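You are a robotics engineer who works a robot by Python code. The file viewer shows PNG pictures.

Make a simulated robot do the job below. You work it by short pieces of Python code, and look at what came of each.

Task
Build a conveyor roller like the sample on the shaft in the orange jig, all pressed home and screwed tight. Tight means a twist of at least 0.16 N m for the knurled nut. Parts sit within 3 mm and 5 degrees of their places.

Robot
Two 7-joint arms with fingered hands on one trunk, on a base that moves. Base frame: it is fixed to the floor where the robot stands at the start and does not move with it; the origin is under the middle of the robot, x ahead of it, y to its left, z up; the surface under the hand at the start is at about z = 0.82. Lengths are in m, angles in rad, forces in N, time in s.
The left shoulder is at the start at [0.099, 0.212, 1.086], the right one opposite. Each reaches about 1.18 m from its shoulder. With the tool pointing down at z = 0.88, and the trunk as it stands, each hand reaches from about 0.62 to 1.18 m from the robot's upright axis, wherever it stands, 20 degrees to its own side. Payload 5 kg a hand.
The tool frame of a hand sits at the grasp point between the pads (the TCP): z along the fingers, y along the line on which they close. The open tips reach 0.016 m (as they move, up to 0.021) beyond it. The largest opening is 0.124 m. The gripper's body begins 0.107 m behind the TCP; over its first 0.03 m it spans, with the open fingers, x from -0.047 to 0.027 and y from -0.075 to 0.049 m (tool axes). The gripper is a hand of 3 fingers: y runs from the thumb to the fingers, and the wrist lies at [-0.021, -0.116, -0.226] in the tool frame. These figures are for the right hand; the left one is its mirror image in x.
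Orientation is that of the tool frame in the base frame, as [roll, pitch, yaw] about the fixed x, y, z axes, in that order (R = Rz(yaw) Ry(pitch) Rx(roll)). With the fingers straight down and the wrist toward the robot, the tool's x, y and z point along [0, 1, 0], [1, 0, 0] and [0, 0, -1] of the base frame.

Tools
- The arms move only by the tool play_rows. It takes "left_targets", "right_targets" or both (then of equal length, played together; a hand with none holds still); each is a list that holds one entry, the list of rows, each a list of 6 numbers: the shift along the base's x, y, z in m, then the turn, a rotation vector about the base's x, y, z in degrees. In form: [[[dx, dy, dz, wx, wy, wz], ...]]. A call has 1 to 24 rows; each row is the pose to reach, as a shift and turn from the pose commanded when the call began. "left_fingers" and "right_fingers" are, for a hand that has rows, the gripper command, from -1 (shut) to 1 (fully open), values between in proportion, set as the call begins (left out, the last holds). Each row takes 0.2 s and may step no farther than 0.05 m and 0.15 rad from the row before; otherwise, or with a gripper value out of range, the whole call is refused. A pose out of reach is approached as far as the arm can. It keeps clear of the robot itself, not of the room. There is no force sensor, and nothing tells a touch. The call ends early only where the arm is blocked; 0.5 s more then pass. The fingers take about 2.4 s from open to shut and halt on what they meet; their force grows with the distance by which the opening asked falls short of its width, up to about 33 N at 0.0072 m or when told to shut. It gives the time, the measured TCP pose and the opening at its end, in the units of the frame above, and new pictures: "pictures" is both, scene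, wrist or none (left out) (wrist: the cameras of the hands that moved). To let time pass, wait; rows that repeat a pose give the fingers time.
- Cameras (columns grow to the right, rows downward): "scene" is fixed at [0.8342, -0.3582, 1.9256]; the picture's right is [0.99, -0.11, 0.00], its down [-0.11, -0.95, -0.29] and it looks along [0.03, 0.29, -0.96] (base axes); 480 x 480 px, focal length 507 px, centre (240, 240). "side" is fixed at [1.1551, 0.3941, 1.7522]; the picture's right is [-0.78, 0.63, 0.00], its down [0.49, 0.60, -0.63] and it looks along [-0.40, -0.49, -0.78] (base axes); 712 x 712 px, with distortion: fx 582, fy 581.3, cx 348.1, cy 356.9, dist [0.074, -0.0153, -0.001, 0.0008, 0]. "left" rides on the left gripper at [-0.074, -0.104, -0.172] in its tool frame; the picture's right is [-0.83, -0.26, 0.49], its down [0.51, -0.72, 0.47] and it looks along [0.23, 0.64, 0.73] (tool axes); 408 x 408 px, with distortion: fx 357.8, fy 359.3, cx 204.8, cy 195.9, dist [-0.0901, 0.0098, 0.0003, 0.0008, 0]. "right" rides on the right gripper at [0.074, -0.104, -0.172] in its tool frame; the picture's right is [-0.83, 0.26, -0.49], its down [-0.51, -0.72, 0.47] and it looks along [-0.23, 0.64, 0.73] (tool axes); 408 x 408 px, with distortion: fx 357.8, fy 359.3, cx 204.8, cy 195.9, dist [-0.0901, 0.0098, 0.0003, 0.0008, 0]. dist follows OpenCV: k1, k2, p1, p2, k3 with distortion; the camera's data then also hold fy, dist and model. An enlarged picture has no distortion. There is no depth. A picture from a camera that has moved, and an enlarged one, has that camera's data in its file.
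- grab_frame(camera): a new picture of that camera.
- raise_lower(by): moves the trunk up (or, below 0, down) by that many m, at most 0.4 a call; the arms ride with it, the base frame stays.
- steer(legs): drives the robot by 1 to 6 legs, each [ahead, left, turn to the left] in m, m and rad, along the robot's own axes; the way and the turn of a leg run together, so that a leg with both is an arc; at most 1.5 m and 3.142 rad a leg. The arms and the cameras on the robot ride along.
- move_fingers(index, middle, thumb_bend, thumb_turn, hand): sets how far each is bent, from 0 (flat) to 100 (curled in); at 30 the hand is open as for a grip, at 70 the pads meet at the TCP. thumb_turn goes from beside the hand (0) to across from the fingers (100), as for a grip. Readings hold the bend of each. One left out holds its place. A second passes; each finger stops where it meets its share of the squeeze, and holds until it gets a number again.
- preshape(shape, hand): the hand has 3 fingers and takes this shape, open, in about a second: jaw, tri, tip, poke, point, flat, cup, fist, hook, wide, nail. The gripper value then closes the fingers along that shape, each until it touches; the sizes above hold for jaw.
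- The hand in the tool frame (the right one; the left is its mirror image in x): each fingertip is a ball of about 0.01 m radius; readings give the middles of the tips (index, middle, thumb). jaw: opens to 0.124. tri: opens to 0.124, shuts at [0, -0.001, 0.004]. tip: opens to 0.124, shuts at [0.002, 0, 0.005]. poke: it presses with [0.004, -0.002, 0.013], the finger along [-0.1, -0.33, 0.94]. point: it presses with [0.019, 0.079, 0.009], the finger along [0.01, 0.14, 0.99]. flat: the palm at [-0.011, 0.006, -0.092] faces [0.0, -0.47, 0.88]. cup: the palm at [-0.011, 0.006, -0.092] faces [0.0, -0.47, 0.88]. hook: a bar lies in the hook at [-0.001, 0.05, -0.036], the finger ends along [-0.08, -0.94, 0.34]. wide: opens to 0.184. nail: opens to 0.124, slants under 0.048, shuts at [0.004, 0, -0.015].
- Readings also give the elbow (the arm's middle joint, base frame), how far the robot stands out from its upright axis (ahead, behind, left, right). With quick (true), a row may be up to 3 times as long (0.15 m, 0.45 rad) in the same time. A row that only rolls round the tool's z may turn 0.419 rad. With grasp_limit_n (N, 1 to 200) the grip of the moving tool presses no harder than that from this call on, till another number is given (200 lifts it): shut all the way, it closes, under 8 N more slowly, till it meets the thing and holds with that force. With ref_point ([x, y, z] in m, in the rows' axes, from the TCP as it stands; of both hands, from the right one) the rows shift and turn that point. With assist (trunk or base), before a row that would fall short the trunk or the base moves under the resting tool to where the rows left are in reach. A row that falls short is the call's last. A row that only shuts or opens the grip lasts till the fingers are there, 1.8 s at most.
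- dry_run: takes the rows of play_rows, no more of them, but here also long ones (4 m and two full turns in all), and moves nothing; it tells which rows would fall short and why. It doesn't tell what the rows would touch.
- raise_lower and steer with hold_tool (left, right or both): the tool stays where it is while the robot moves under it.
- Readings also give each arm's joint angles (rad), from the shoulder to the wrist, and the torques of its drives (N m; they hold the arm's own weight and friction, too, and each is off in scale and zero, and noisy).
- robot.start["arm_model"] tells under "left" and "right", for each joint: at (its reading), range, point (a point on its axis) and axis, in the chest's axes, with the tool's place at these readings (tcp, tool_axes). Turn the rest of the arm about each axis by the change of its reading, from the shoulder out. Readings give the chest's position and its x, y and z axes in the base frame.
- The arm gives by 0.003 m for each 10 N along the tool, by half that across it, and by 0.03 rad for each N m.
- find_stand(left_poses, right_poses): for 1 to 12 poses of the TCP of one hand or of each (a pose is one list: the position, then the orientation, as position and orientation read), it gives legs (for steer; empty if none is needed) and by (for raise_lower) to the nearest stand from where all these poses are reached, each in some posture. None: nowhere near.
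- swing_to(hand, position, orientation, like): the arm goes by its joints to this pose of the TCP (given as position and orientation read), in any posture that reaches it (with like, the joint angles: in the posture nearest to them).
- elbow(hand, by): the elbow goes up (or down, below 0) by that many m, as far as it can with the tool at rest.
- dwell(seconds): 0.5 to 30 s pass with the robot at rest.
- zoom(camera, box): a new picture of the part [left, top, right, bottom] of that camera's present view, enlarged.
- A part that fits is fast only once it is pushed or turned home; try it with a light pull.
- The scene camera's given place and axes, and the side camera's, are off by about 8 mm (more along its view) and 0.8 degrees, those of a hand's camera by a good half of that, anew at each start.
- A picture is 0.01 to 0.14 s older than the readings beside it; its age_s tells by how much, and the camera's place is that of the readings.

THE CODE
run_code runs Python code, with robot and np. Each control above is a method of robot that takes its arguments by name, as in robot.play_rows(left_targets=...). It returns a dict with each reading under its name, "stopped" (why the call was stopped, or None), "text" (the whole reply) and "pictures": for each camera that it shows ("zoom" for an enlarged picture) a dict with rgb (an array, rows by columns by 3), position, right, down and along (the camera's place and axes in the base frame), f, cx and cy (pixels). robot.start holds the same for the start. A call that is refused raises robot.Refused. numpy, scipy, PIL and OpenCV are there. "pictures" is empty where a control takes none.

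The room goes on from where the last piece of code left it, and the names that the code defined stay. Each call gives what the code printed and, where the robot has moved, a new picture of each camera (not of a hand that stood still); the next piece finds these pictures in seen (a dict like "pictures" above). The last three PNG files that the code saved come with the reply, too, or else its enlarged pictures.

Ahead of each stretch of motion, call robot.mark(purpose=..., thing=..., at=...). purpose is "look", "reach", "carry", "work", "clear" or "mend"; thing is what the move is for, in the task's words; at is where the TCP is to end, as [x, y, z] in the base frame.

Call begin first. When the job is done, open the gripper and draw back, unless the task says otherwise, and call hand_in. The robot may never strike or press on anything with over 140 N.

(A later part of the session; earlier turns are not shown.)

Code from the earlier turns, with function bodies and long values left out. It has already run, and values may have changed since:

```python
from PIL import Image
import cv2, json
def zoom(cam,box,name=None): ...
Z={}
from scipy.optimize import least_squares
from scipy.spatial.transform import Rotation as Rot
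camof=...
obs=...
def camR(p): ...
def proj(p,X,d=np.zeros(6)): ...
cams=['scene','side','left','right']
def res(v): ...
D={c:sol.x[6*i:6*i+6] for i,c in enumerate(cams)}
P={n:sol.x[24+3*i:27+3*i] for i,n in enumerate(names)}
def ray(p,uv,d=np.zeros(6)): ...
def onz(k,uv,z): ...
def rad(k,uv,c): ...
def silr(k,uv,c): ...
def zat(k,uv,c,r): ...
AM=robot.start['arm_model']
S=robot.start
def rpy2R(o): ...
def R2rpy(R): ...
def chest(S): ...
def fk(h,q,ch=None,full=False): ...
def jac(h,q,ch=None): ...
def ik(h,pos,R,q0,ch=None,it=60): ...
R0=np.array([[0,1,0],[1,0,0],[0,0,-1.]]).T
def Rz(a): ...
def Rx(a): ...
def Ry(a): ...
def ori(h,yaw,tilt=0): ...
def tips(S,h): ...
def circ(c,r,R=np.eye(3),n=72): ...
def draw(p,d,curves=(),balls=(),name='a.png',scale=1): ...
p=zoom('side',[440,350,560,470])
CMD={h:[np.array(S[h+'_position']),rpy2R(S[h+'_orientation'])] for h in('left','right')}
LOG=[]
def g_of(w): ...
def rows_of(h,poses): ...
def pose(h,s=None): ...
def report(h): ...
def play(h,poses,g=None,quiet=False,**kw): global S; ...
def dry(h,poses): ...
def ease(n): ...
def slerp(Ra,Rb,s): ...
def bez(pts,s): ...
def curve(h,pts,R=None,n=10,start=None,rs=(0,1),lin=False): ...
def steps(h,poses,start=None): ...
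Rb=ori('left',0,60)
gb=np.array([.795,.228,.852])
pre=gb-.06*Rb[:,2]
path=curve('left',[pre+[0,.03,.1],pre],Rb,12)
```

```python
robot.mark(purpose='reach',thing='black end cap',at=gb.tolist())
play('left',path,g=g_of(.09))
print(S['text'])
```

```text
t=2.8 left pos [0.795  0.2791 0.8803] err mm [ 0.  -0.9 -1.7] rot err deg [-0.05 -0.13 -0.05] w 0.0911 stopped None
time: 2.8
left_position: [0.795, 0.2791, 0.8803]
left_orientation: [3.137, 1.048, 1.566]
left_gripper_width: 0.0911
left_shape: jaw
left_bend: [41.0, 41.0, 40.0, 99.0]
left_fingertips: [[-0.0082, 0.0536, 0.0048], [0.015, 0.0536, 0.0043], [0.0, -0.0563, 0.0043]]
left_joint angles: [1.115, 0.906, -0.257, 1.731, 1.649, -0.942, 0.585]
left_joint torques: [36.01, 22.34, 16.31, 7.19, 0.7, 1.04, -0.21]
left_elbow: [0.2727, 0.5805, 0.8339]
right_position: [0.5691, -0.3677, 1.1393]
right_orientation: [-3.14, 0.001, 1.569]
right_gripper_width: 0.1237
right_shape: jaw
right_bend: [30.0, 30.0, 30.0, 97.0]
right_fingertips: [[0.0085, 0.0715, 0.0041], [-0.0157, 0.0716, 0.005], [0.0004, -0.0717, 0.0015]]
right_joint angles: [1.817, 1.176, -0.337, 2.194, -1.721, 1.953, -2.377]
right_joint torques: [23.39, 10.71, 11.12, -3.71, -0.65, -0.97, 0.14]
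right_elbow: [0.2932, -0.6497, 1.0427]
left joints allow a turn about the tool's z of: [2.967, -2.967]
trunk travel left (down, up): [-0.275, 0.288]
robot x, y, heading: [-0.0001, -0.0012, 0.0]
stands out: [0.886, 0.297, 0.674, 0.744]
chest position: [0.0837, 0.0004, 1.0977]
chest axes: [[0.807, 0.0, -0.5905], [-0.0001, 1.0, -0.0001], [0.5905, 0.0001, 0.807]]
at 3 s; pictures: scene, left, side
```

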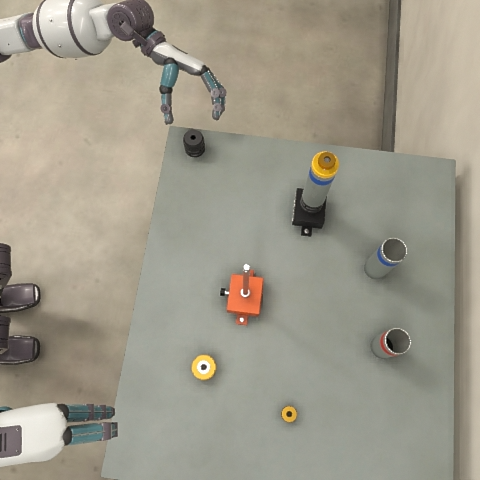

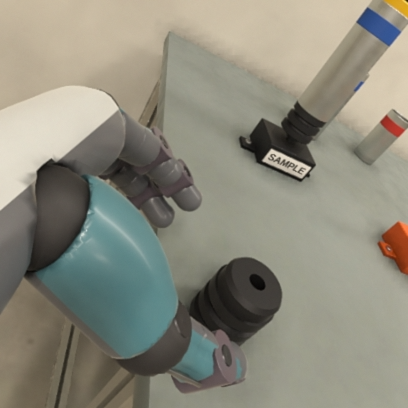

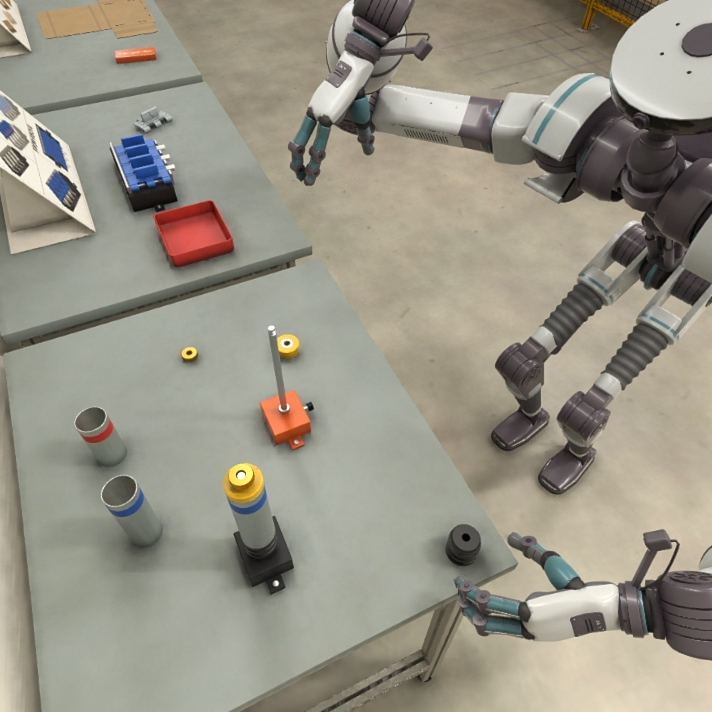

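```python
def zk(k,cam,box,name=None):
    Z[k]=zoom(cam,box,name);camof[k]=cam;return Z[k]
p=zk('c7','scene',[150,85,230,165]);draw(p,D['scene'],balls=tips(S,'left'),name='a.png',scale=1.5)
p=zk('s8','side',[435,510,555,630]);draw(p,D['side'],balls=tips(S,'left'),name='b.png')
p=zk('l3','left',[200,240,300,340],'c.png')
```

```text
at 3 s; pictures: a.png, b.png, c.png
```

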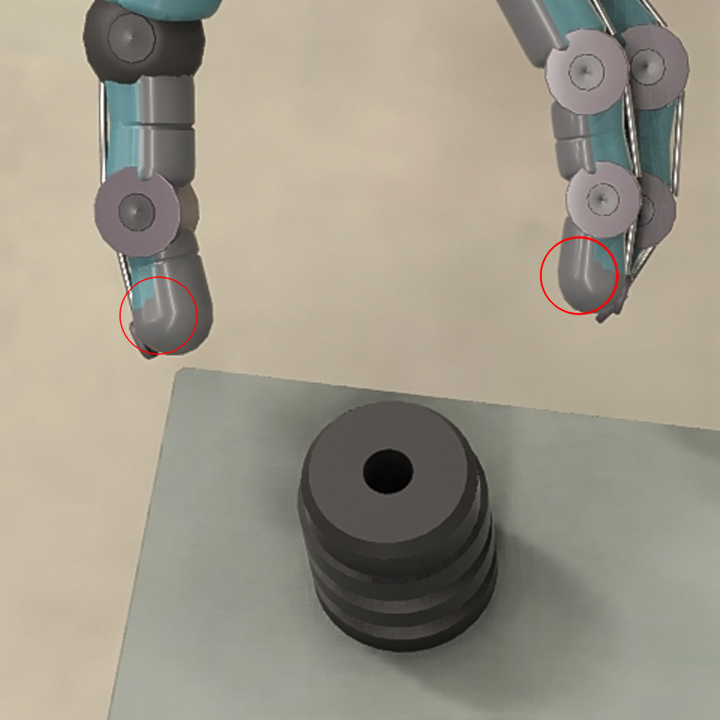

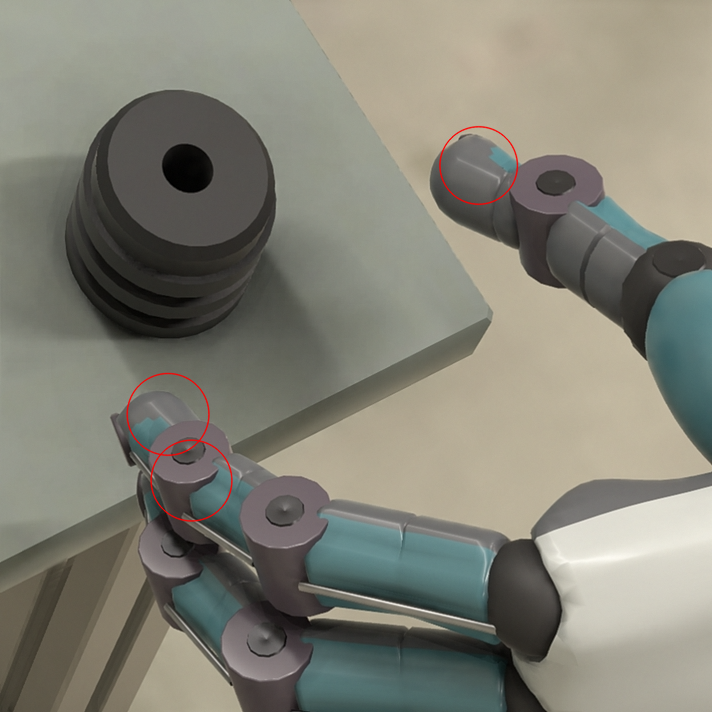

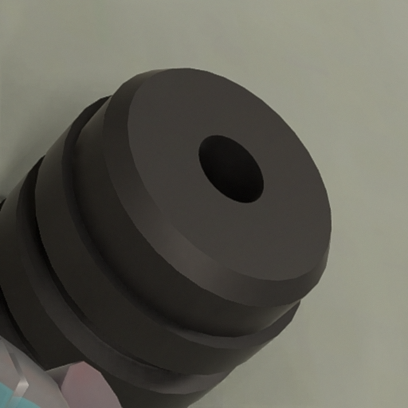

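```python
p=zk('l4','left',[230,105,320,195],'a.png')
p=zk('l5','left',[338,210,408,280],'b.png')
p=zk('l6','left',[130,150,220,240]);draw(p,np.zeros(6),balls=tips(S,'left'),name='c.png')
```

```text
at 3 s; pictures: a.png, b.png, c.png
```

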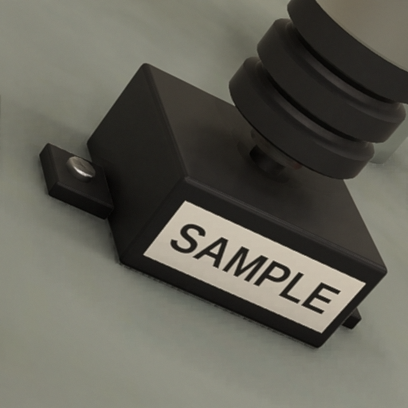

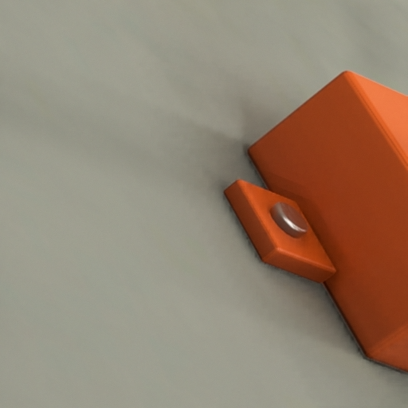

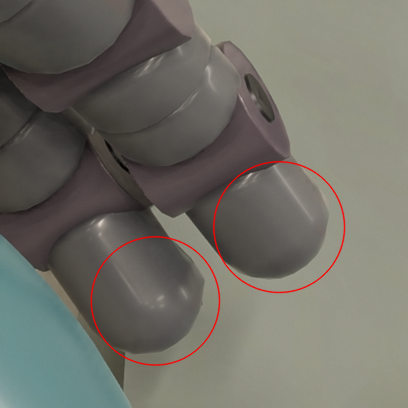

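```python
def campose(p,d):
    R=camR(p);return p['position']+R@d[:3],R@Rot.from_rotvec(d[3:]).as_matrix()
def proj(p,X,d=np.zeros(6)):
    o,R=campose(p,d);q=(np.atleast_2d(X)-o)@R
    x=q[:,0]/q[:,2];y=q[:,1]/q[:,2]
    if 'dist' in p:
        k1,k2,p1,p2,k3=p['dist'];r2=x*x+y*y;k=1+k1*r2+k2*r2*r2
        x,y=x*k+2*p1*x*y+p2*(r2+2*x*x),y*k+p1*(r2+2*y*y)+2*p2*x*y
    return np.c_[p['f']*x+p['cx'],p.get('fy',p['f'])*y+p['cy']]
def ray(p,uv,d=np.zeros(6)):
    o,R=campose(p,d)
    if 'dist' in p:
        K=np.array([[p['f'],0,p['cx']],[0,p['fy'],p['cy']],[0,0,1]])
        x,y=cv2.undistortPoints(np.array([[uv]],float),K,np.array(p['dist']))[0,0]
    else: x,y=(uv[0]-p['cx'])/p['f'],(uv[1]-p['cy'])/p['f']
    v=R@np.array([x,y,1.]);return o,v/np.linalg.norm(v)
def now():
    global S
    r=robot.grab_frame(camera='scene')
    if 'left_position' in r: S=r
    return r
r=now();print(r['text'][:600])
T=tips(S,'left');print(T)
known=[('c7',T[2],(172/1.5,315/1.5),.001),('c7',T[0],(591/1.5,281/1.5),.001),('s8',T[2],(470,178),.001),('s8',T[0],(160,426),.001),
 ('l6',T[0],(271,222),.001),('l6',T[1],(146,295),.001)]
zk('tmp1','side',[270,70,400,200]);Tr=tips(S,'right')
known+=[('tmp1',Tr[2],(539,431),.0012),('tmp1',Tr[0],(220,597),.0012)]
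obs['black']['l3']=(231.5,168.5);obs['ss+']['l4']=(82,166)
obs['js+']={'s2':(361.5,625.5),'s1':(517,9),'l5':(290,217)};obs['j++']['l5']=(347,71)
grp={k:'L1' for k in('l3','l4','l5')};grp.update({k:'L0' for k in('s3','s6','l2')});grp.update({k:'R0' for k in('r1','r2','r3','r4')})
def BA(verbose=True):
    global D,P,G
    names=list(obs);gs=sorted(set(grp.values()));n0=24+6*len(gs)
    def un(v): return {c:v[6*i:6*i+6] for i,c in enumerate(cams)},{g:v[24+6*i:30+6*i] for i,g in enumerate(gs)},{n:v[n0+3*i:n0+3+3*i] for i,n in enumerate(names)}
    def res(v):
        D,G,P=un(v);r=[]
        dd=lambda k:D[camof[k]]+(G[grp[k]] if k in grp else 0)
        for n in names:
            for k,uv in obs[n].items():
                s=1.0 if n[0]!='j' or n[1]=='s' else 2.0
                r+=list((proj(Z[k],P[n],dd(k))[0]-uv)/s)
        for k,X,uv,s in known:
            r+=list((proj(Z[k],X,dd(k))[0]-uv)/(s*Z[k]['f']/np.linalg.norm(X-Z[k]['position'])))
        for c in cams:
            s=1 if c in('scene','side') else .55
            r+=list(D[c][:3]/(np.array([.005,.005,.008])*s))+list(D[c][3:]/(np.radians(.55)*s))
        for g in gs: r+=list(G[g][:3]/.0005)+list(G[g][3:]/.0015)
        r+=list((P['shaft'][:2]-P['collar'][:2])/0.0003)
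        r+=[(P[a][2]-P['j-+'][2])/0.0003 for a in('j++','j--','j+-')]
        r+=[(P[a][2]-P['js-'][2])/0.0003 for a in('ss+','ss-','js+')]
        return np.array(r)
    sol=least_squares(res,np.r_[np.zeros(n0),np.concatenate([P.get(n,[.85,-.1,.9]) for n in names])])
    D,G,P=un(sol.x);sd=np.sqrt(np.diag(np.linalg.inv(sol.jac.T@sol.jac)))
    if verbose:
        print('cost',sol.cost,len(sol.fun)-len(sol.x),'max',np.abs(sol.fun).max())
        for c in cams: print(c,D[c][:3],np.degrees(D[c][3:]))
        for g in gs: print(g,G[g][:3],np.degrees(G[g][3:]))
        for i,n in enumerate(names): print(n,P[n],sd[n0+3*i:n0+3+3*i])
BA()
print('table',zat('s4',(310,569),P['black'],.0245),zat('s5',(435,694),P['blue'],.025),zat('s7',(365,499),P['nut'],.016))
```

```text
taken
[[0.8486 0.2708 0.8851]
 [0.8486 0.2828 0.8653]
 [0.7387 0.2754 0.878 ]]
cost 11.061186623397324 68 max 0.9756403190302765
scene [ 0.0029  0.0037 -0.0022] [ 0.3326 -0.0238 -0.1188]
side [0.0036 0.0032 0.0048] [ 0.2172 -0.3723 -0.0419]
left [-0.0001  0.0006 -0.0028] [-0.0006  0.2951 -0.2945]
right [-0.0006 -0.0009 -0.0017] [-0.0485 -0.0357 -0.1194]
L0 [ 0.      0.0001 -0.0002] [-0.0357  0.0766 -0.0053]
L1 [-0.0001 -0.0001  0.0002] [ 0.0321 -0.0669 -0.0181]
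R0 [-0. -0. -0.] [-0.0039 -0.0029 -0.0096]
shaft [ 0.8715 -0.149   1.0836] [0.0006 0.0008 0.001 ]
black [0.7914 0.2273 0.8733] [0.0005 0.0004 0.0007]
yellow [ 0.769  -0.2912  0.845 ] [0.0008 0.0009 0.0012]
nut [ 0.9337 -0.4021  0.834 ] [0.0009 0.0012 0.0013]
snut [1.0408 0.0362 1.0868] [0.0006 0.0007 0.0009]
blue [ 1.1697 -0.1163  0.9684] [0.0008 0.0009 0.0012]
red [ 1.152  -0.2887  0.9334] [0.0009 0.0012 0.0013]
js- [ 0.8589 -0.1995  0.8279] [0.0008 0.0008 0.001 ]
ss+ [1.0533 0.087  0.8279] [0.0007 0.0006 0.001 ]
ss- [ 1.0287 -0.0142  0.8279] [0.0007 0.0007 0.001 ]
j-+ [ 0.8477 -0.1027  0.8545] [0.0007 0.0008 0.001 ]
j++ [ 0.9138 -0.1192  0.8545] [0.0007 0.0008 0.001 ]
j-- [ 0.8287 -0.1792  0.8544] [0.0008 0.0009 0.0011]
j+- [ 0.8958 -0.195   0.8545] [0.0008 0.0009 0.0011]
collar [ 0.8714 -0.1489  0.8687] [0.0006 0.0008 0.001 ]
js+ [ 0.8839 -0.0981  0.8278] [0.0006 0.0008 0.001 ]
table 0.819121334371766 0.8198256492781991 0.8232189130535548
at 3 s; pictures: 034_zoom.png
```

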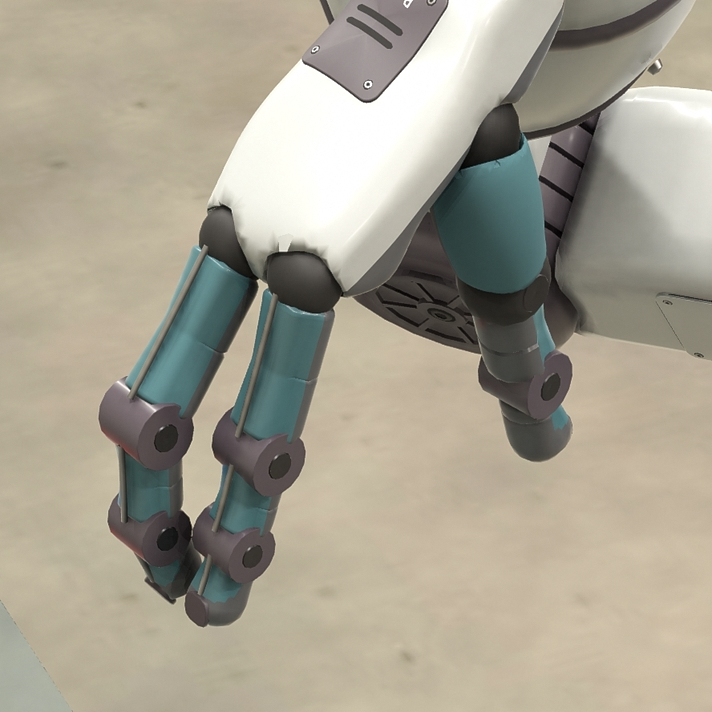

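```python
def err(h): return pose(h)[0]-CMD[h][0]
gb=np.array([P['black'][0]+.0007,P['black'][1]+.0025,.853])
robot.mark(purpose='reach',thing='black end cap',at=gb.tolist())
t=gb-err('left')
play('left',curve('left',[t],Rb,5))
play('left',[CMD['left']]*2,g=-1)
print(S['left_fingertips'],S['left_bend']);print(tips(S,'left'))
p=zk('c8','scene',[155,100,235,180],'a.png')
p=zk('s9','side',[405,490,525,610],'b.png')
```

```text
t=4.3 left pos [0.7926 0.2311 0.8512] err mm [ 0.5  0.5 -3.5] rot err deg [ 0.13 -0.07 -0.15] w 0.0911 stopped None
t=6.9 left pos [0.7931 0.2299 0.8526] err mm [ 1.  -0.7 -2.1] rot err deg [ 0.13 -0.19 -0.12] w 0.0394 stopped None
[[-0.008, 0.0288, 0.0049], [0.0161, 0.0281, 0.0048], [0.0002, -0.0339, 0.003]] [58.0, 58.0, 57.0, 100.0]
[[0.8219 0.2216 0.8572]
 [0.8213 0.2338 0.8364]
 [0.7592 0.2275 0.8508]]
at 7 s; pictures: scene, left, side, a.png, b.png
```

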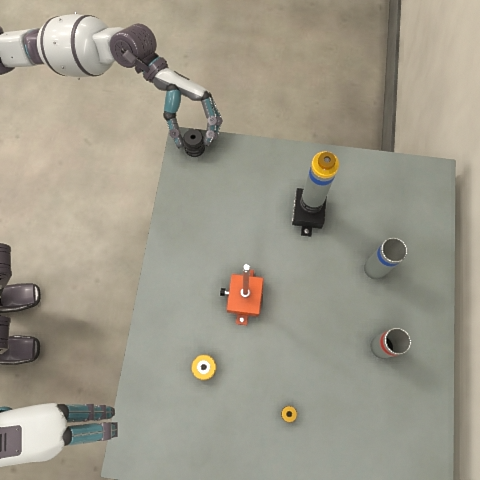

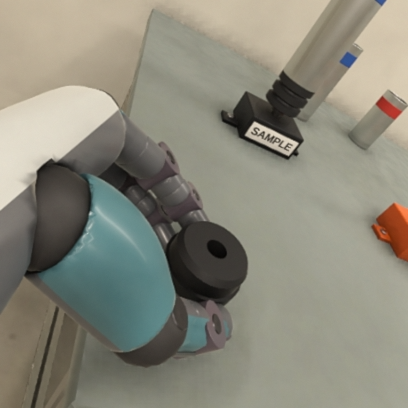

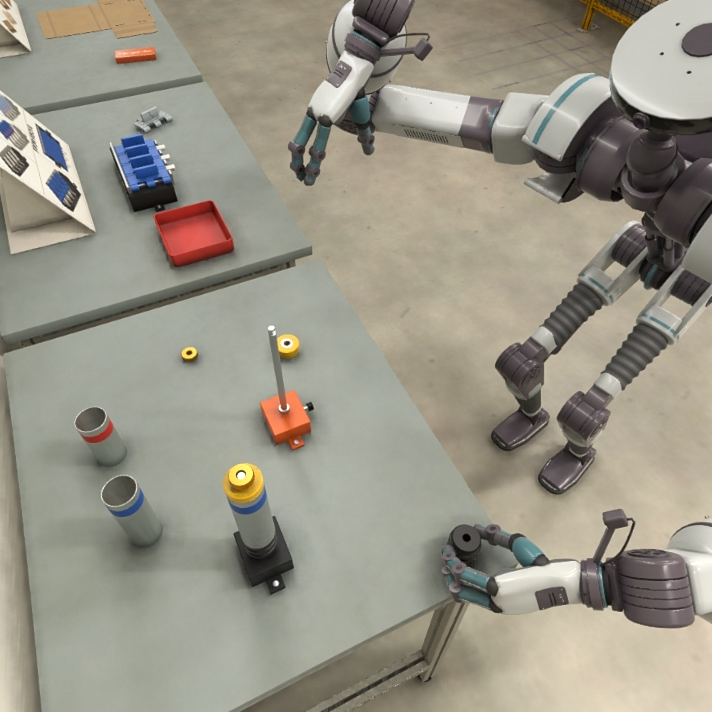

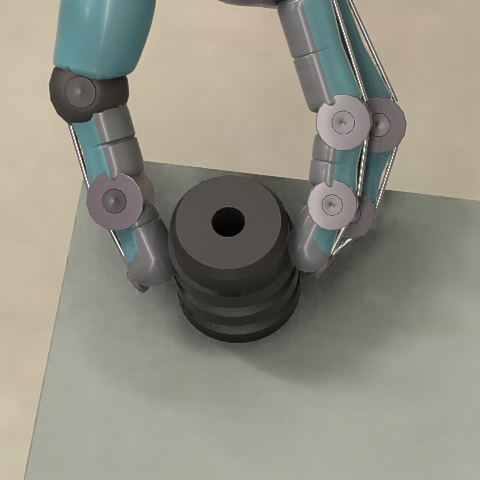

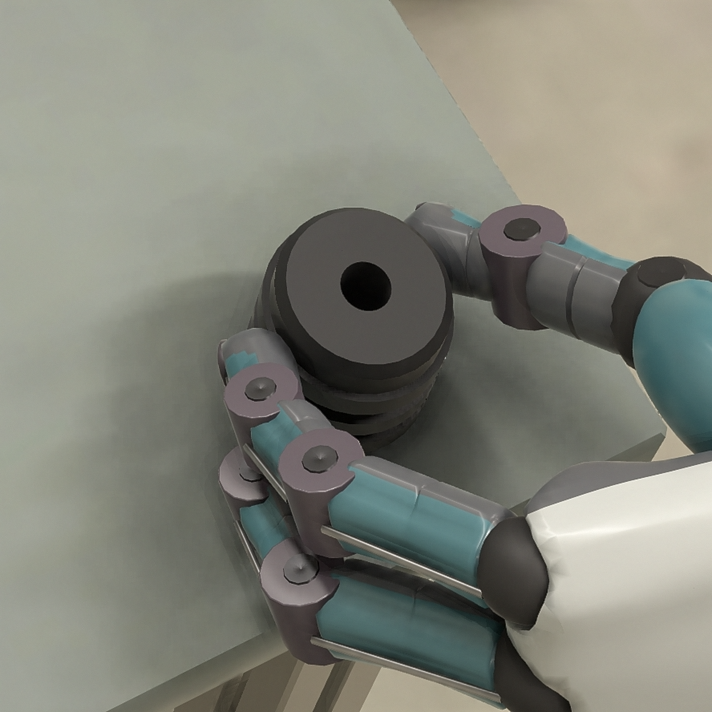

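```python
def tri(pairs):
    A=np.zeros((3,3));b=np.zeros(3);rs=[]
    for k,uv in pairs:
        o,v=ray(Z[k],uv,D[camof[k]]);M=np.eye(3)-np.outer(v,v);A+=M;b+=M@o;rs.append((o,M))
    X=np.linalg.solve(A,b);print('tri',X,'miss mm',[round(np.linalg.norm(M@(X-o))*1e3,2) for o,M in rs]);return X
zk('l7','left',[158,210,258,310],'a.png')
cb=tri([('c8',(227.5,222)),('s9',(366,286))])
p,R=pose('left');off_b=R.T@(cb-p);ax_b=R.T@[0,0,1.];print(off_b,ax_b)
SH=P['shaft'].copy()
hov=np.r_[SH[:2],SH[2]+.0533+.014]-(cb-p)-err('left')
p0=CMD['left'][0]
path=curve('left',[p0+[0,0,.2],np.r_[.83,.06,1.2],hov+[0,.04,.04],hov],Rb,18);steps('left',path)
for q in path: print(q[0])
r=dry('left',path+[(hov-[0,0,z],Rb) for z in(.05,.1,.15,.2,.235)])
```

```text
tri [0.7911 0.2283 0.8733] miss mm [np.float64(0.08), np.float64(0.08)]
[-0.0187 -0.002  -0.009 ] [-0.8649  0.0033 -0.5019]
max step 0.0438 1.2037062152420219e-35
[0.7921 0.2304 0.8671]
[0.7924 0.2291 0.8854]
[0.7932 0.2258 0.9092]
[0.7946 0.2193 0.9376]
[0.7971 0.2085 0.9695]
[0.8007 0.1924 1.0034]
[0.8057 0.1706 1.0374]
[0.812  0.1433 1.0696]
[0.8194 0.1112 1.0983]
[0.8276 0.0754 1.1222]
[0.8363 0.0377 1.1402]
[ 0.8449 -0.0002  1.1521]
[ 0.8529 -0.0365  1.158 ]
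[ 0.86   -0.0696  1.1586]
[ 0.8657 -0.0979  1.1549]
[ 0.8697 -0.1206  1.1482]
[ 0.8719 -0.1368  1.14  ]
[ 0.8725 -0.1466  1.1323]
every row is in reach
left fingertips at the last pose, as now bent (base frame): [[0.903, -0.155, 0.9], [0.901, -0.143, 0.879], [0.84, -0.15, 0.894]]
at 7 s; pictures: scene, side, a.png
```

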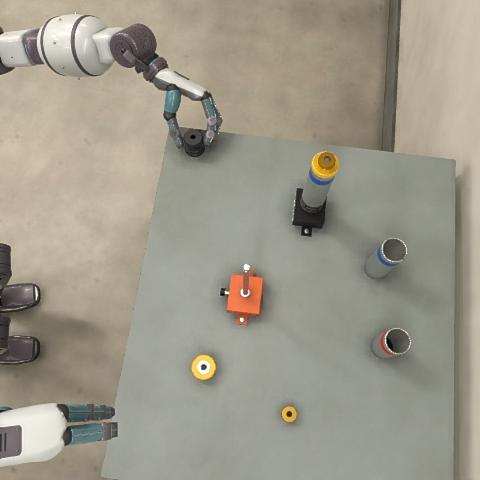

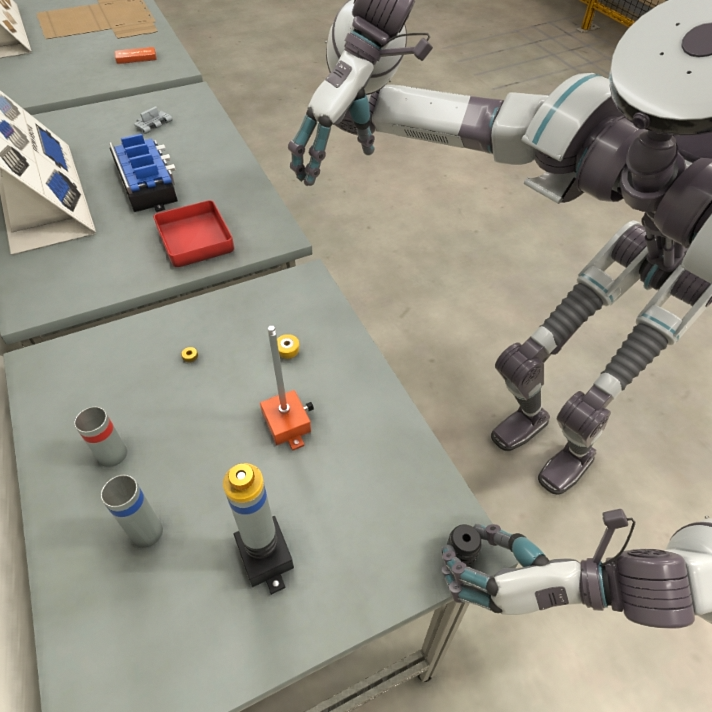

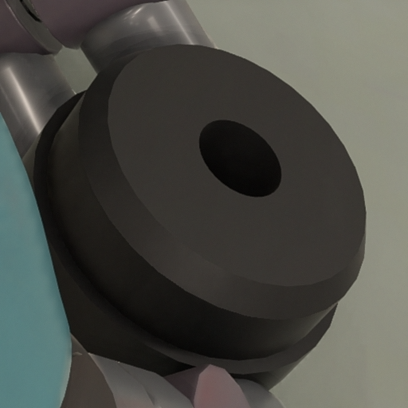

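```python
robot.mark(purpose='carry',thing='black end cap',at=[float(hov[0]),float(hov[1]),.901])
play('left',path+[path[-1]])
print(S['left_fingertips'])
def box_at(cam,X,w):
    p=robot.grab_frame(camera=cam)['pictures'][cam];u=proj(p,X,D[cam])[0];n=p['rgb'].shape[0]
    l=int(np.clip(round(u[0]-w/2),0,n-w));t=int(np.clip(round(u[1]-w/2),0,n-w));return [l,t,l+w,t+w]
def look(k,cam,X,w,name=None): return zk(k,cam,box_at(cam,X,w),name)
X=np.r_[SH[:2],1.125]
look('c9','scene',X,80,'a.png');look('s10','side',X,118,'b.png');zk('l8','left',[158,210,258,310],'c.png')
```

```text
t=11.0 left pos [ 0.8722 -0.1467  1.1287] err mm [-0.3 -0.1 -3.6] rot err deg [ 0.13 -0.07 -0.09] w 0.0381 stopped None
[[-0.0085, 0.0283, 0.0052], [0.0166, 0.0288, 0.0045], [0.0007, -0.0337, 0.0035]]
at 11 s; pictures: scene, left, side, a.png, b.png, c.png
```

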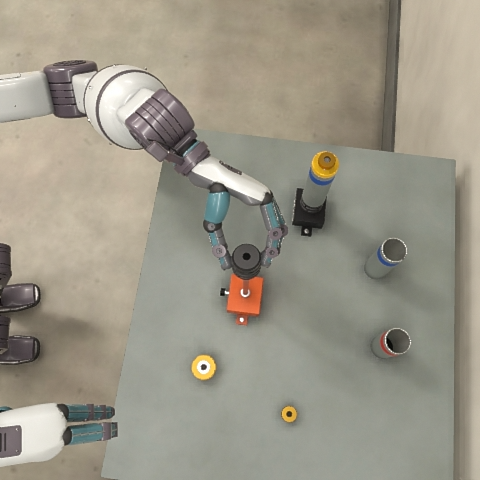

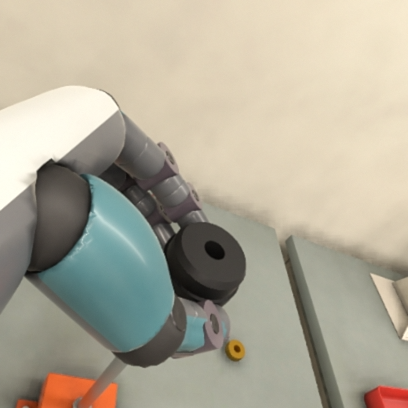

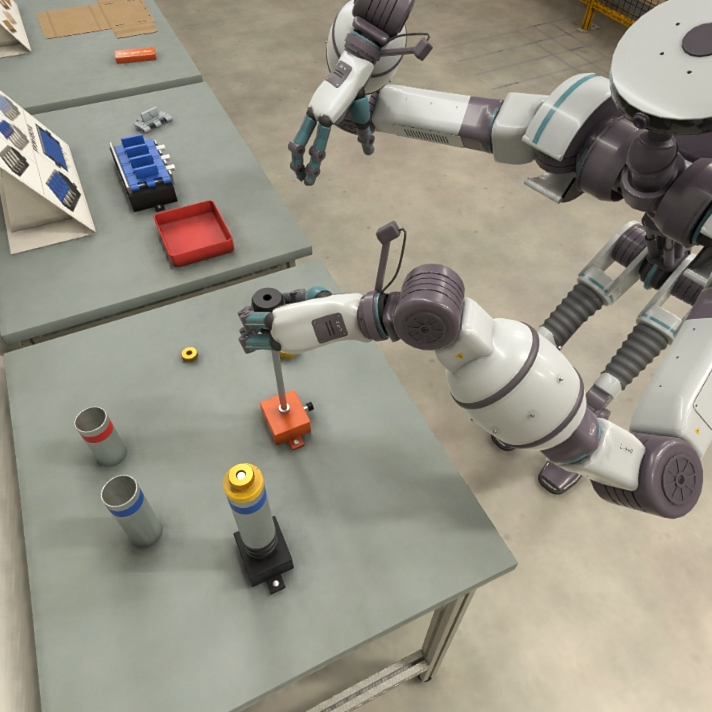

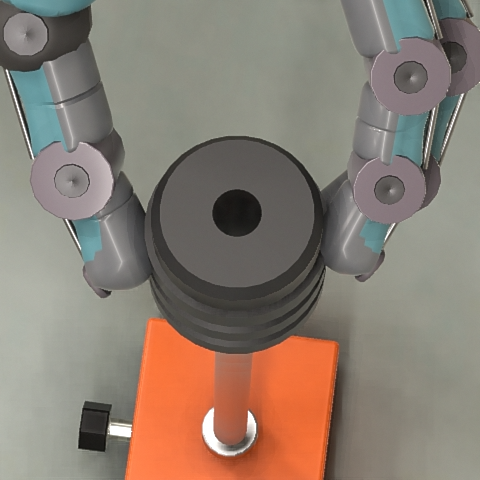

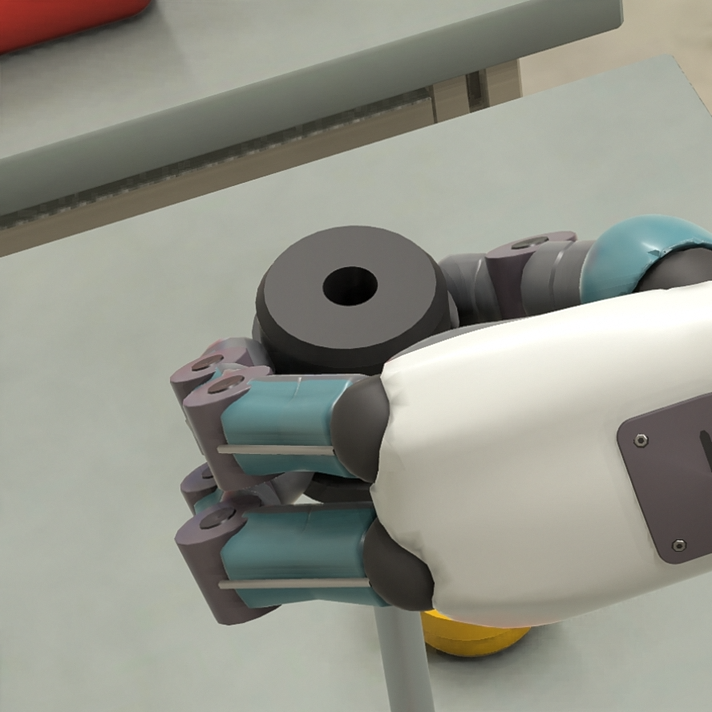

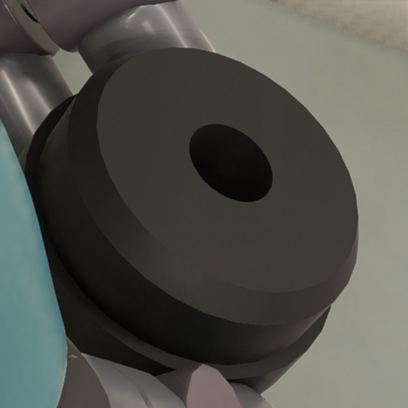

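```python
from scipy.ndimage import map_coordinates,gaussian_filter
def axR(a): return Rot.from_rotvec([a[0],a[1],0]).as_matrix()
def sample(k,c,R,r,z,mode,n=90):
    a=np.linspace(0,2*np.pi,n,endpoint=False);u=np.c_[np.cos(a),np.sin(a),0*a]@R.T
    X=c+r*u+z*R[:,2];v=Z[k]['position']-X;v/=np.linalg.norm(v,axis=1)[:,None]
    h=v-np.outer(v@R[:,2],R[:,2]);h/=np.linalg.norm(h,axis=1)[:,None]
    f=(u*h).sum(1)
    return a[f>.15] if mode=='front' else a[f<-.15] if mode=='back' else a
def cpts(c,R,r,z,a): return c+np.c_[r*np.cos(a),r*np.sin(a),z+0*a]@R.T
_im={}
def edges(k,c,R,r,z,a,w,thr=1.2):
    if (k,id(Z[k])) not in _im: _im[k,id(Z[k])]=gaussian_filter(Z[k]['rgb'].astype(float),(.8,.8,0))
    im=_im[k,id(Z[k])];d=D[camof[k]]
    u=proj(Z[k],cpts(c,R,r,z,a),d);t=proj(Z[k],cpts(c,R,r,z,a+.01),d)-u;t/=np.linalg.norm(t,axis=1)[:,None];nn=np.c_[t[:,1],-t[:,0]]
    s=np.arange(-w-1,w+1.01,.25);pr=0
    for o in(-1.5,0,1.5):
        q=u[:,None]+o*t[:,None]+s[None,:,None]*nn[:,None]
        pr=pr+np.stack([map_coordinates(im[...,i],[q[...,1],q[...,0]],order=1,mode='nearest') for i in range(3)],-1)/3
    g=np.linalg.norm(pr[:,8:]-pr[:,:-8],axis=2)/2/1.73;ss=s[4:-4];j=g.argmax(1)
    N=im.shape[0];ok=(g.max(1)>thr)&(j>0)&(j<len(ss)-1)&(u>3).all(1)&(u<N-4).all(1)
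    return a[ok],(u+ss[j][:,None]*nn)[ok],nn[ok]
def fitpart(views,model,c,tilt=(0,0),free_tilt=True,free=(),ws=(8,5,3,2),mask=None,verbose=True,prior=None):
    # views: {k:[circle names]}; model: {name:[r,z,mode]}; free: [(name,idx)]
    model={n:list(v) for n,v in model.items()}
    x=np.r_[c,tilt,[model[n][i] for n,i in free]]
    def un(x):
        m={n:list(v) for n,v in model.items()}
        for (n,i),val in zip(free,x[5:]): m[n][i]=val
        return x[:3],axR(x[3:5] if free_tilt else tilt),m
    for w in ws:
        c,R,m=un(x);E=[]
        for k,ns in views.items():
            for n in ns:
                r,z,mode=m[n];a=sample(k,c,R,r,z,mode);a,q,nn=edges(k,c,R,r,z,a,w)
                if mask and k in mask and len(a):
                    ok=np.array([mask[k](n,*u) for u in q],bool);a,q,nn=a[ok],q[ok],nn[ok]
                if len(a):E.append((k,n,a,q,nn))
        def res(y):
            c,R,m=un(y);o=[((proj(Z[k],cpts(c,R,m[n][0],m[n][1],a),D[camof[k]])-q)*nn).sum(1) for k,n,a,q,nn in E]
            return np.concatenate(o+[(y-x)*10]+([prior(y)] if prior else []))
        sol=least_squares(res,x,loss='cauchy',f_scale=max(.7,w/4),x_scale=.001);x=sol.x
    c,R,m=un(x)
    if verbose:
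        sd=np.sqrt(np.diag(np.linalg.inv(sol.jac.T@sol.jac)))
        print('c',c,'axis',R[:,2],'n',len(sol.fun),'med',np.median(np.abs(sol.fun)).round(2),'sd',sd[:5],{f:round(v,4) for f,v in zip(free,x[5:])})
    return c,R,m
def show(k,c,R,m,ns,name,scale=1.5):
    draw(Z[k],D[camof[k]],[cpts(c,R,m[n][0],m[n][1],sample(k,c,R,*m[n],n=60)) for n in ns],name=name,scale=scale)
MB={'hole':[.0066,0,'all'],'top':[.0204,0,'all'],'ch':[.0228,-.0042,'front'],'rib':[.0245,-.0155,'front'],'bot':[.0245,-.0533,'front']}
al=list(MB)
c,R,MB=fitpart({'s4':al,'c3':al,'s8':al,'l3':al[:4],'s6':al},MB,P['black'],free_tilt=False,free=[('hole',0),('top',0),('ch',0),('ch',1),('rib',0),('rib',1),('bot',0),('bot',1)])
show('s4',c,R,MB,al,'a.png',1)
c,R,_=fitpart({'c9':al,'s10':['hole','top'],'l8':['hole','top']},MB,tri([('c9',(237,212.5)),('s10',(350,285.5))]))
c,R,_=fitpart({'c9':al,'s10':['hole','top']},MB,c)
show('c9',c,R,MB,al,'b.png');show('l8',c,R,MB,al[:4],'c.png')
print('bottom',c-.0533*R[:,2],'shaft',SH)
```

```text
c [0.7914 0.2272 0.8734] axis [0. 0. 1.] n 1088 med 0.28 sd [0.  0.  0.  0.1 0.1] {('hole', 0): np.float64(0.0065), ('top', 0): np.float64(0.0205), ('ch', 0): np.float64(0.0229), ('ch', 1): np.float64(-0.0041), ('rib', 0): np.float64(0.025), ('rib', 1): np.float64(-0.0142), ('bot', 0): np.float64(0.025), ('bot', 1): np.float64(-0.053)}
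tri [ 0.8707 -0.1482  1.15  ] miss mm [np.float64(0.11), np.float64(0.11)]
c [ 0.8706 -0.1483  1.1506] axis [0.0006 0.0188 0.9998] n 548 med 0.47 sd [0.     0.     0.     0.0017 0.0021] {}
c [ 0.8706 -0.1482  1.1499] axis [-0.0052  0.0226  0.9997] n 459 med 0.29 sd [0.     0.     0.     0.0015 0.0024] {}
bottom [ 0.8708 -0.1494  1.0966] shaft [ 0.8715 -0.149   1.0836]
at 11 s; pictures: a.png, b.png, c.png
```

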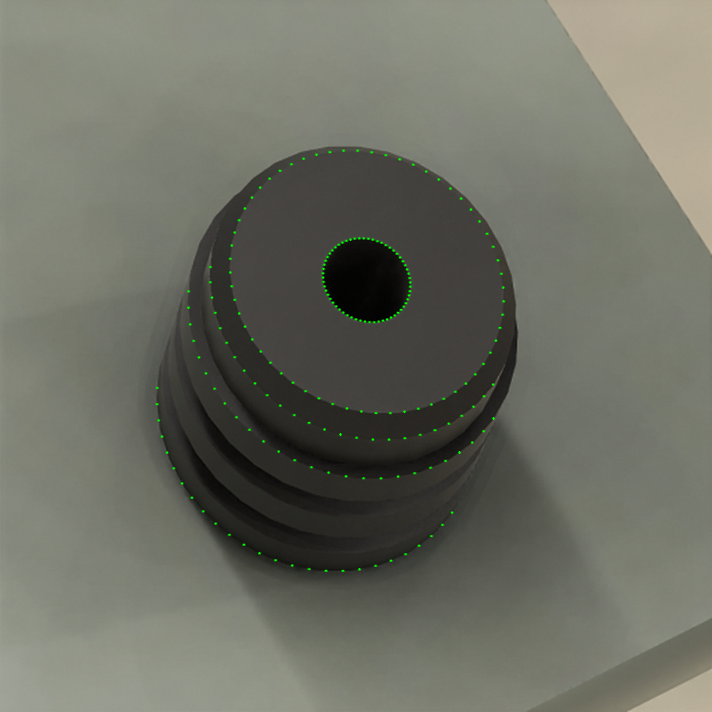

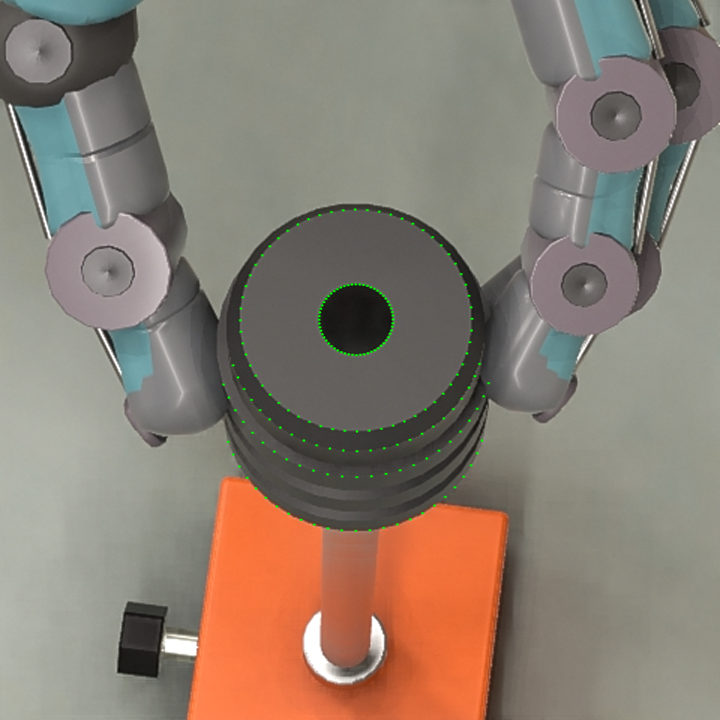

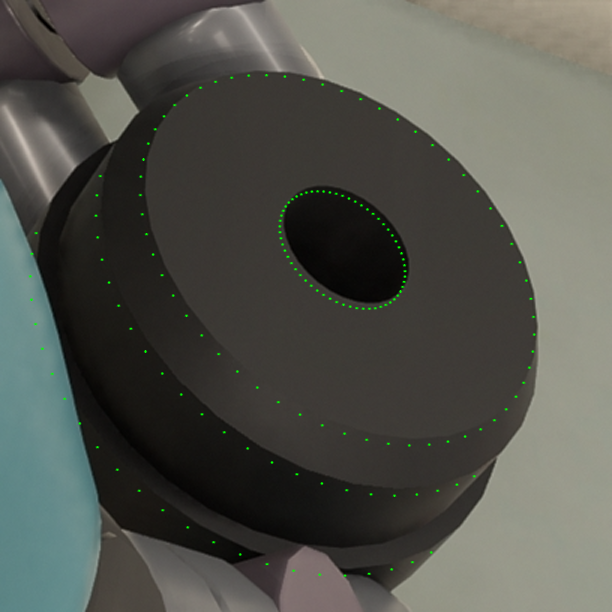

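```python
def align(h,pt,axis,target):
    # new commanded pose that brings the held part's point pt to target, with its axis upright
    v=np.cross(axis,[0,0,1.]);dR=Rot.from_rotvec(v/max(np.linalg.norm(v),1e-12)*np.arcsin(np.linalg.norm(v))).as_matrix()
    pm,_=pose(h);pc,Rc=CMD[h]
    return np.asarray(target)+dR@(pm-pt)+(pc-pm),dR@Rc
bot=c-.053*R[:,2]
p1,R1=align('left',bot,R[:,2],SH+[0,0,.005])
path=curve('left',[p1],R1,3,lin=True)+[(p1-[0,0,z],R1) for z in(.003,.006,.009,.012)]
play('left',path)
print(S['left_joint torques'])
X=np.r_[SH[:2],1.11]
look('c9','scene',X,80,'a.png');look('s10','side',X,118);zk('l8','left',[158,210,258,310],'c.png')
c,R,_=fitpart({'c9':al,'s10':['hole','top']},MB,np.r_[SH[:2],SH[2]+.053-.007],ws=(12,8,5,3,2));print('bottom',c-.053*R[:,2])
```

```text
t=12.7 left pos [ 0.8741 -0.1472  1.1112] err mm [ 0.8 -0.3 -0.9] rot err deg [-0.2  -0.02 -0.12] w 0.0382 stopped None
[52.67, -0.89, 14.4, 4.76, -0.4, 1.61, -0.13]
c [ 0.8718 -0.1495  1.1317] axis [-0.0017 -0.0009  1.    ] n 461 med 0.43 sd [0.     0.     0.0001 0.0015 0.0022] {}
bottom [ 0.8719 -0.1494  1.0787]
at 13 s; pictures: scene, left, side, a.png, c.png
```

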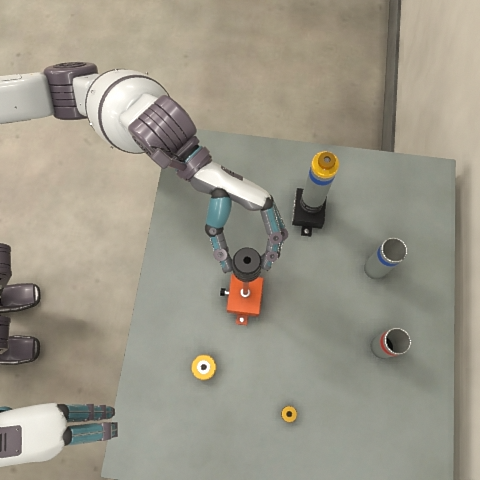

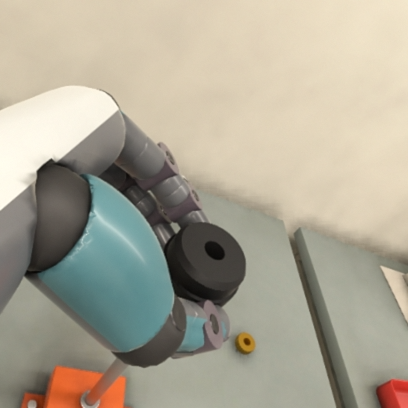

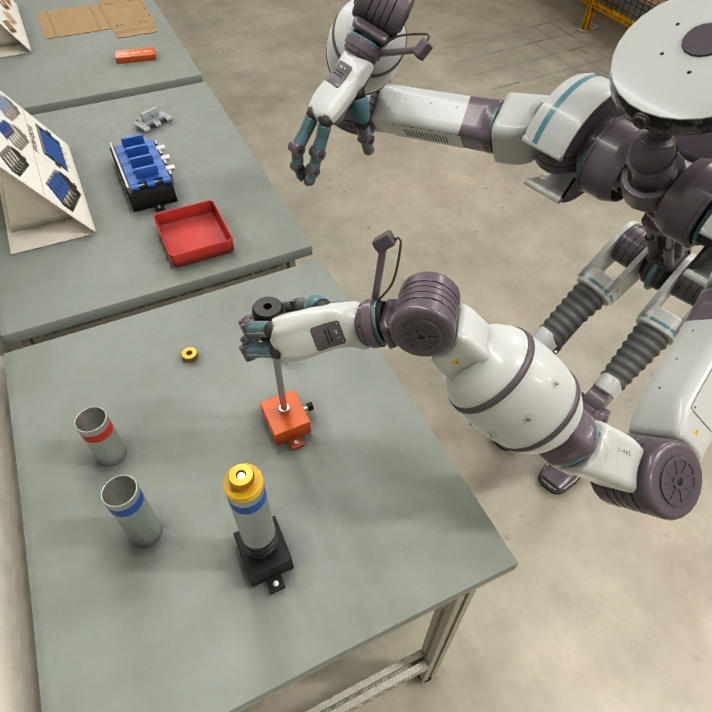

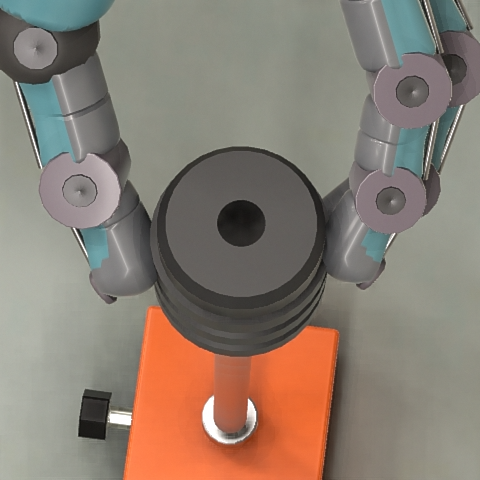

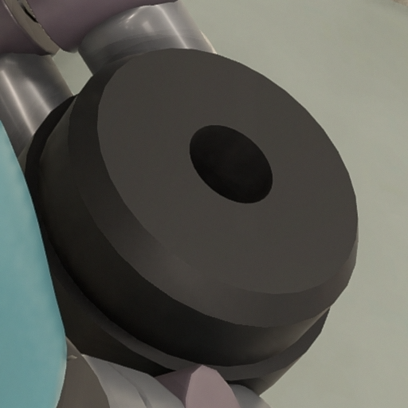

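```python
p1,R1=CMD['left'];p1=p1+[-.0003,.0003,0]
play('left',[(p1-[0,0,z],R1) for z in np.cumsum([.004,.006,.008,.01,.012,.012])])
if not S['stopped'] and abs(err('left')[2])<.004:
    play('left',curve('left',[p1-[0,0,.198]],R1,10))
print(S['left_joint torques'],S['left_fingertips'])
X=pose('left')[0]
look('c9','scene',X,80,'a.png');look('s10','side',X,118,'b.png');zk('l8','left',[158,210,258,310],'c.png')
c,R,_=fitpart({'c9':al,'s10':['hole','top']},MB,np.r_[SH[:2],X[2]+.0205],ws=(12,8,5,3,2));print('bottom',c-.053*R[:,2])
```

```text
t=14.3 left pos [ 0.8741 -0.1461  1.0594] err mm [ 1.1  0.5 -0.7] rot err deg [-0.2  -0.02 -0.  ] w 0.0382 stopped None
t=16.7 left pos [ 0.8742 -0.1475  0.9125] err mm [ 1.2 -0.9 -1.6] rot err deg [-0.2  -0.02 -0.12] w 0.0382 stopped None
[49.42, -1.75, 15.06, 8.29, -0.01, 1.45, -0.1] [[-0.0085, 0.0283, 0.0052], [0.016, 0.0277, 0.0044], [0.0007, -0.0337, 0.0035]]
c [ 0.8717 -0.149   0.9332] axis [0.0129 0.0048 0.9999] n 399 med 0.32 sd [0.     0.     0.0001 0.0022 0.0032] {}
bottom [ 0.871  -0.1493  0.8802]
at 17 s; pictures: scene, left, side, a.png, b.png, c.png
```

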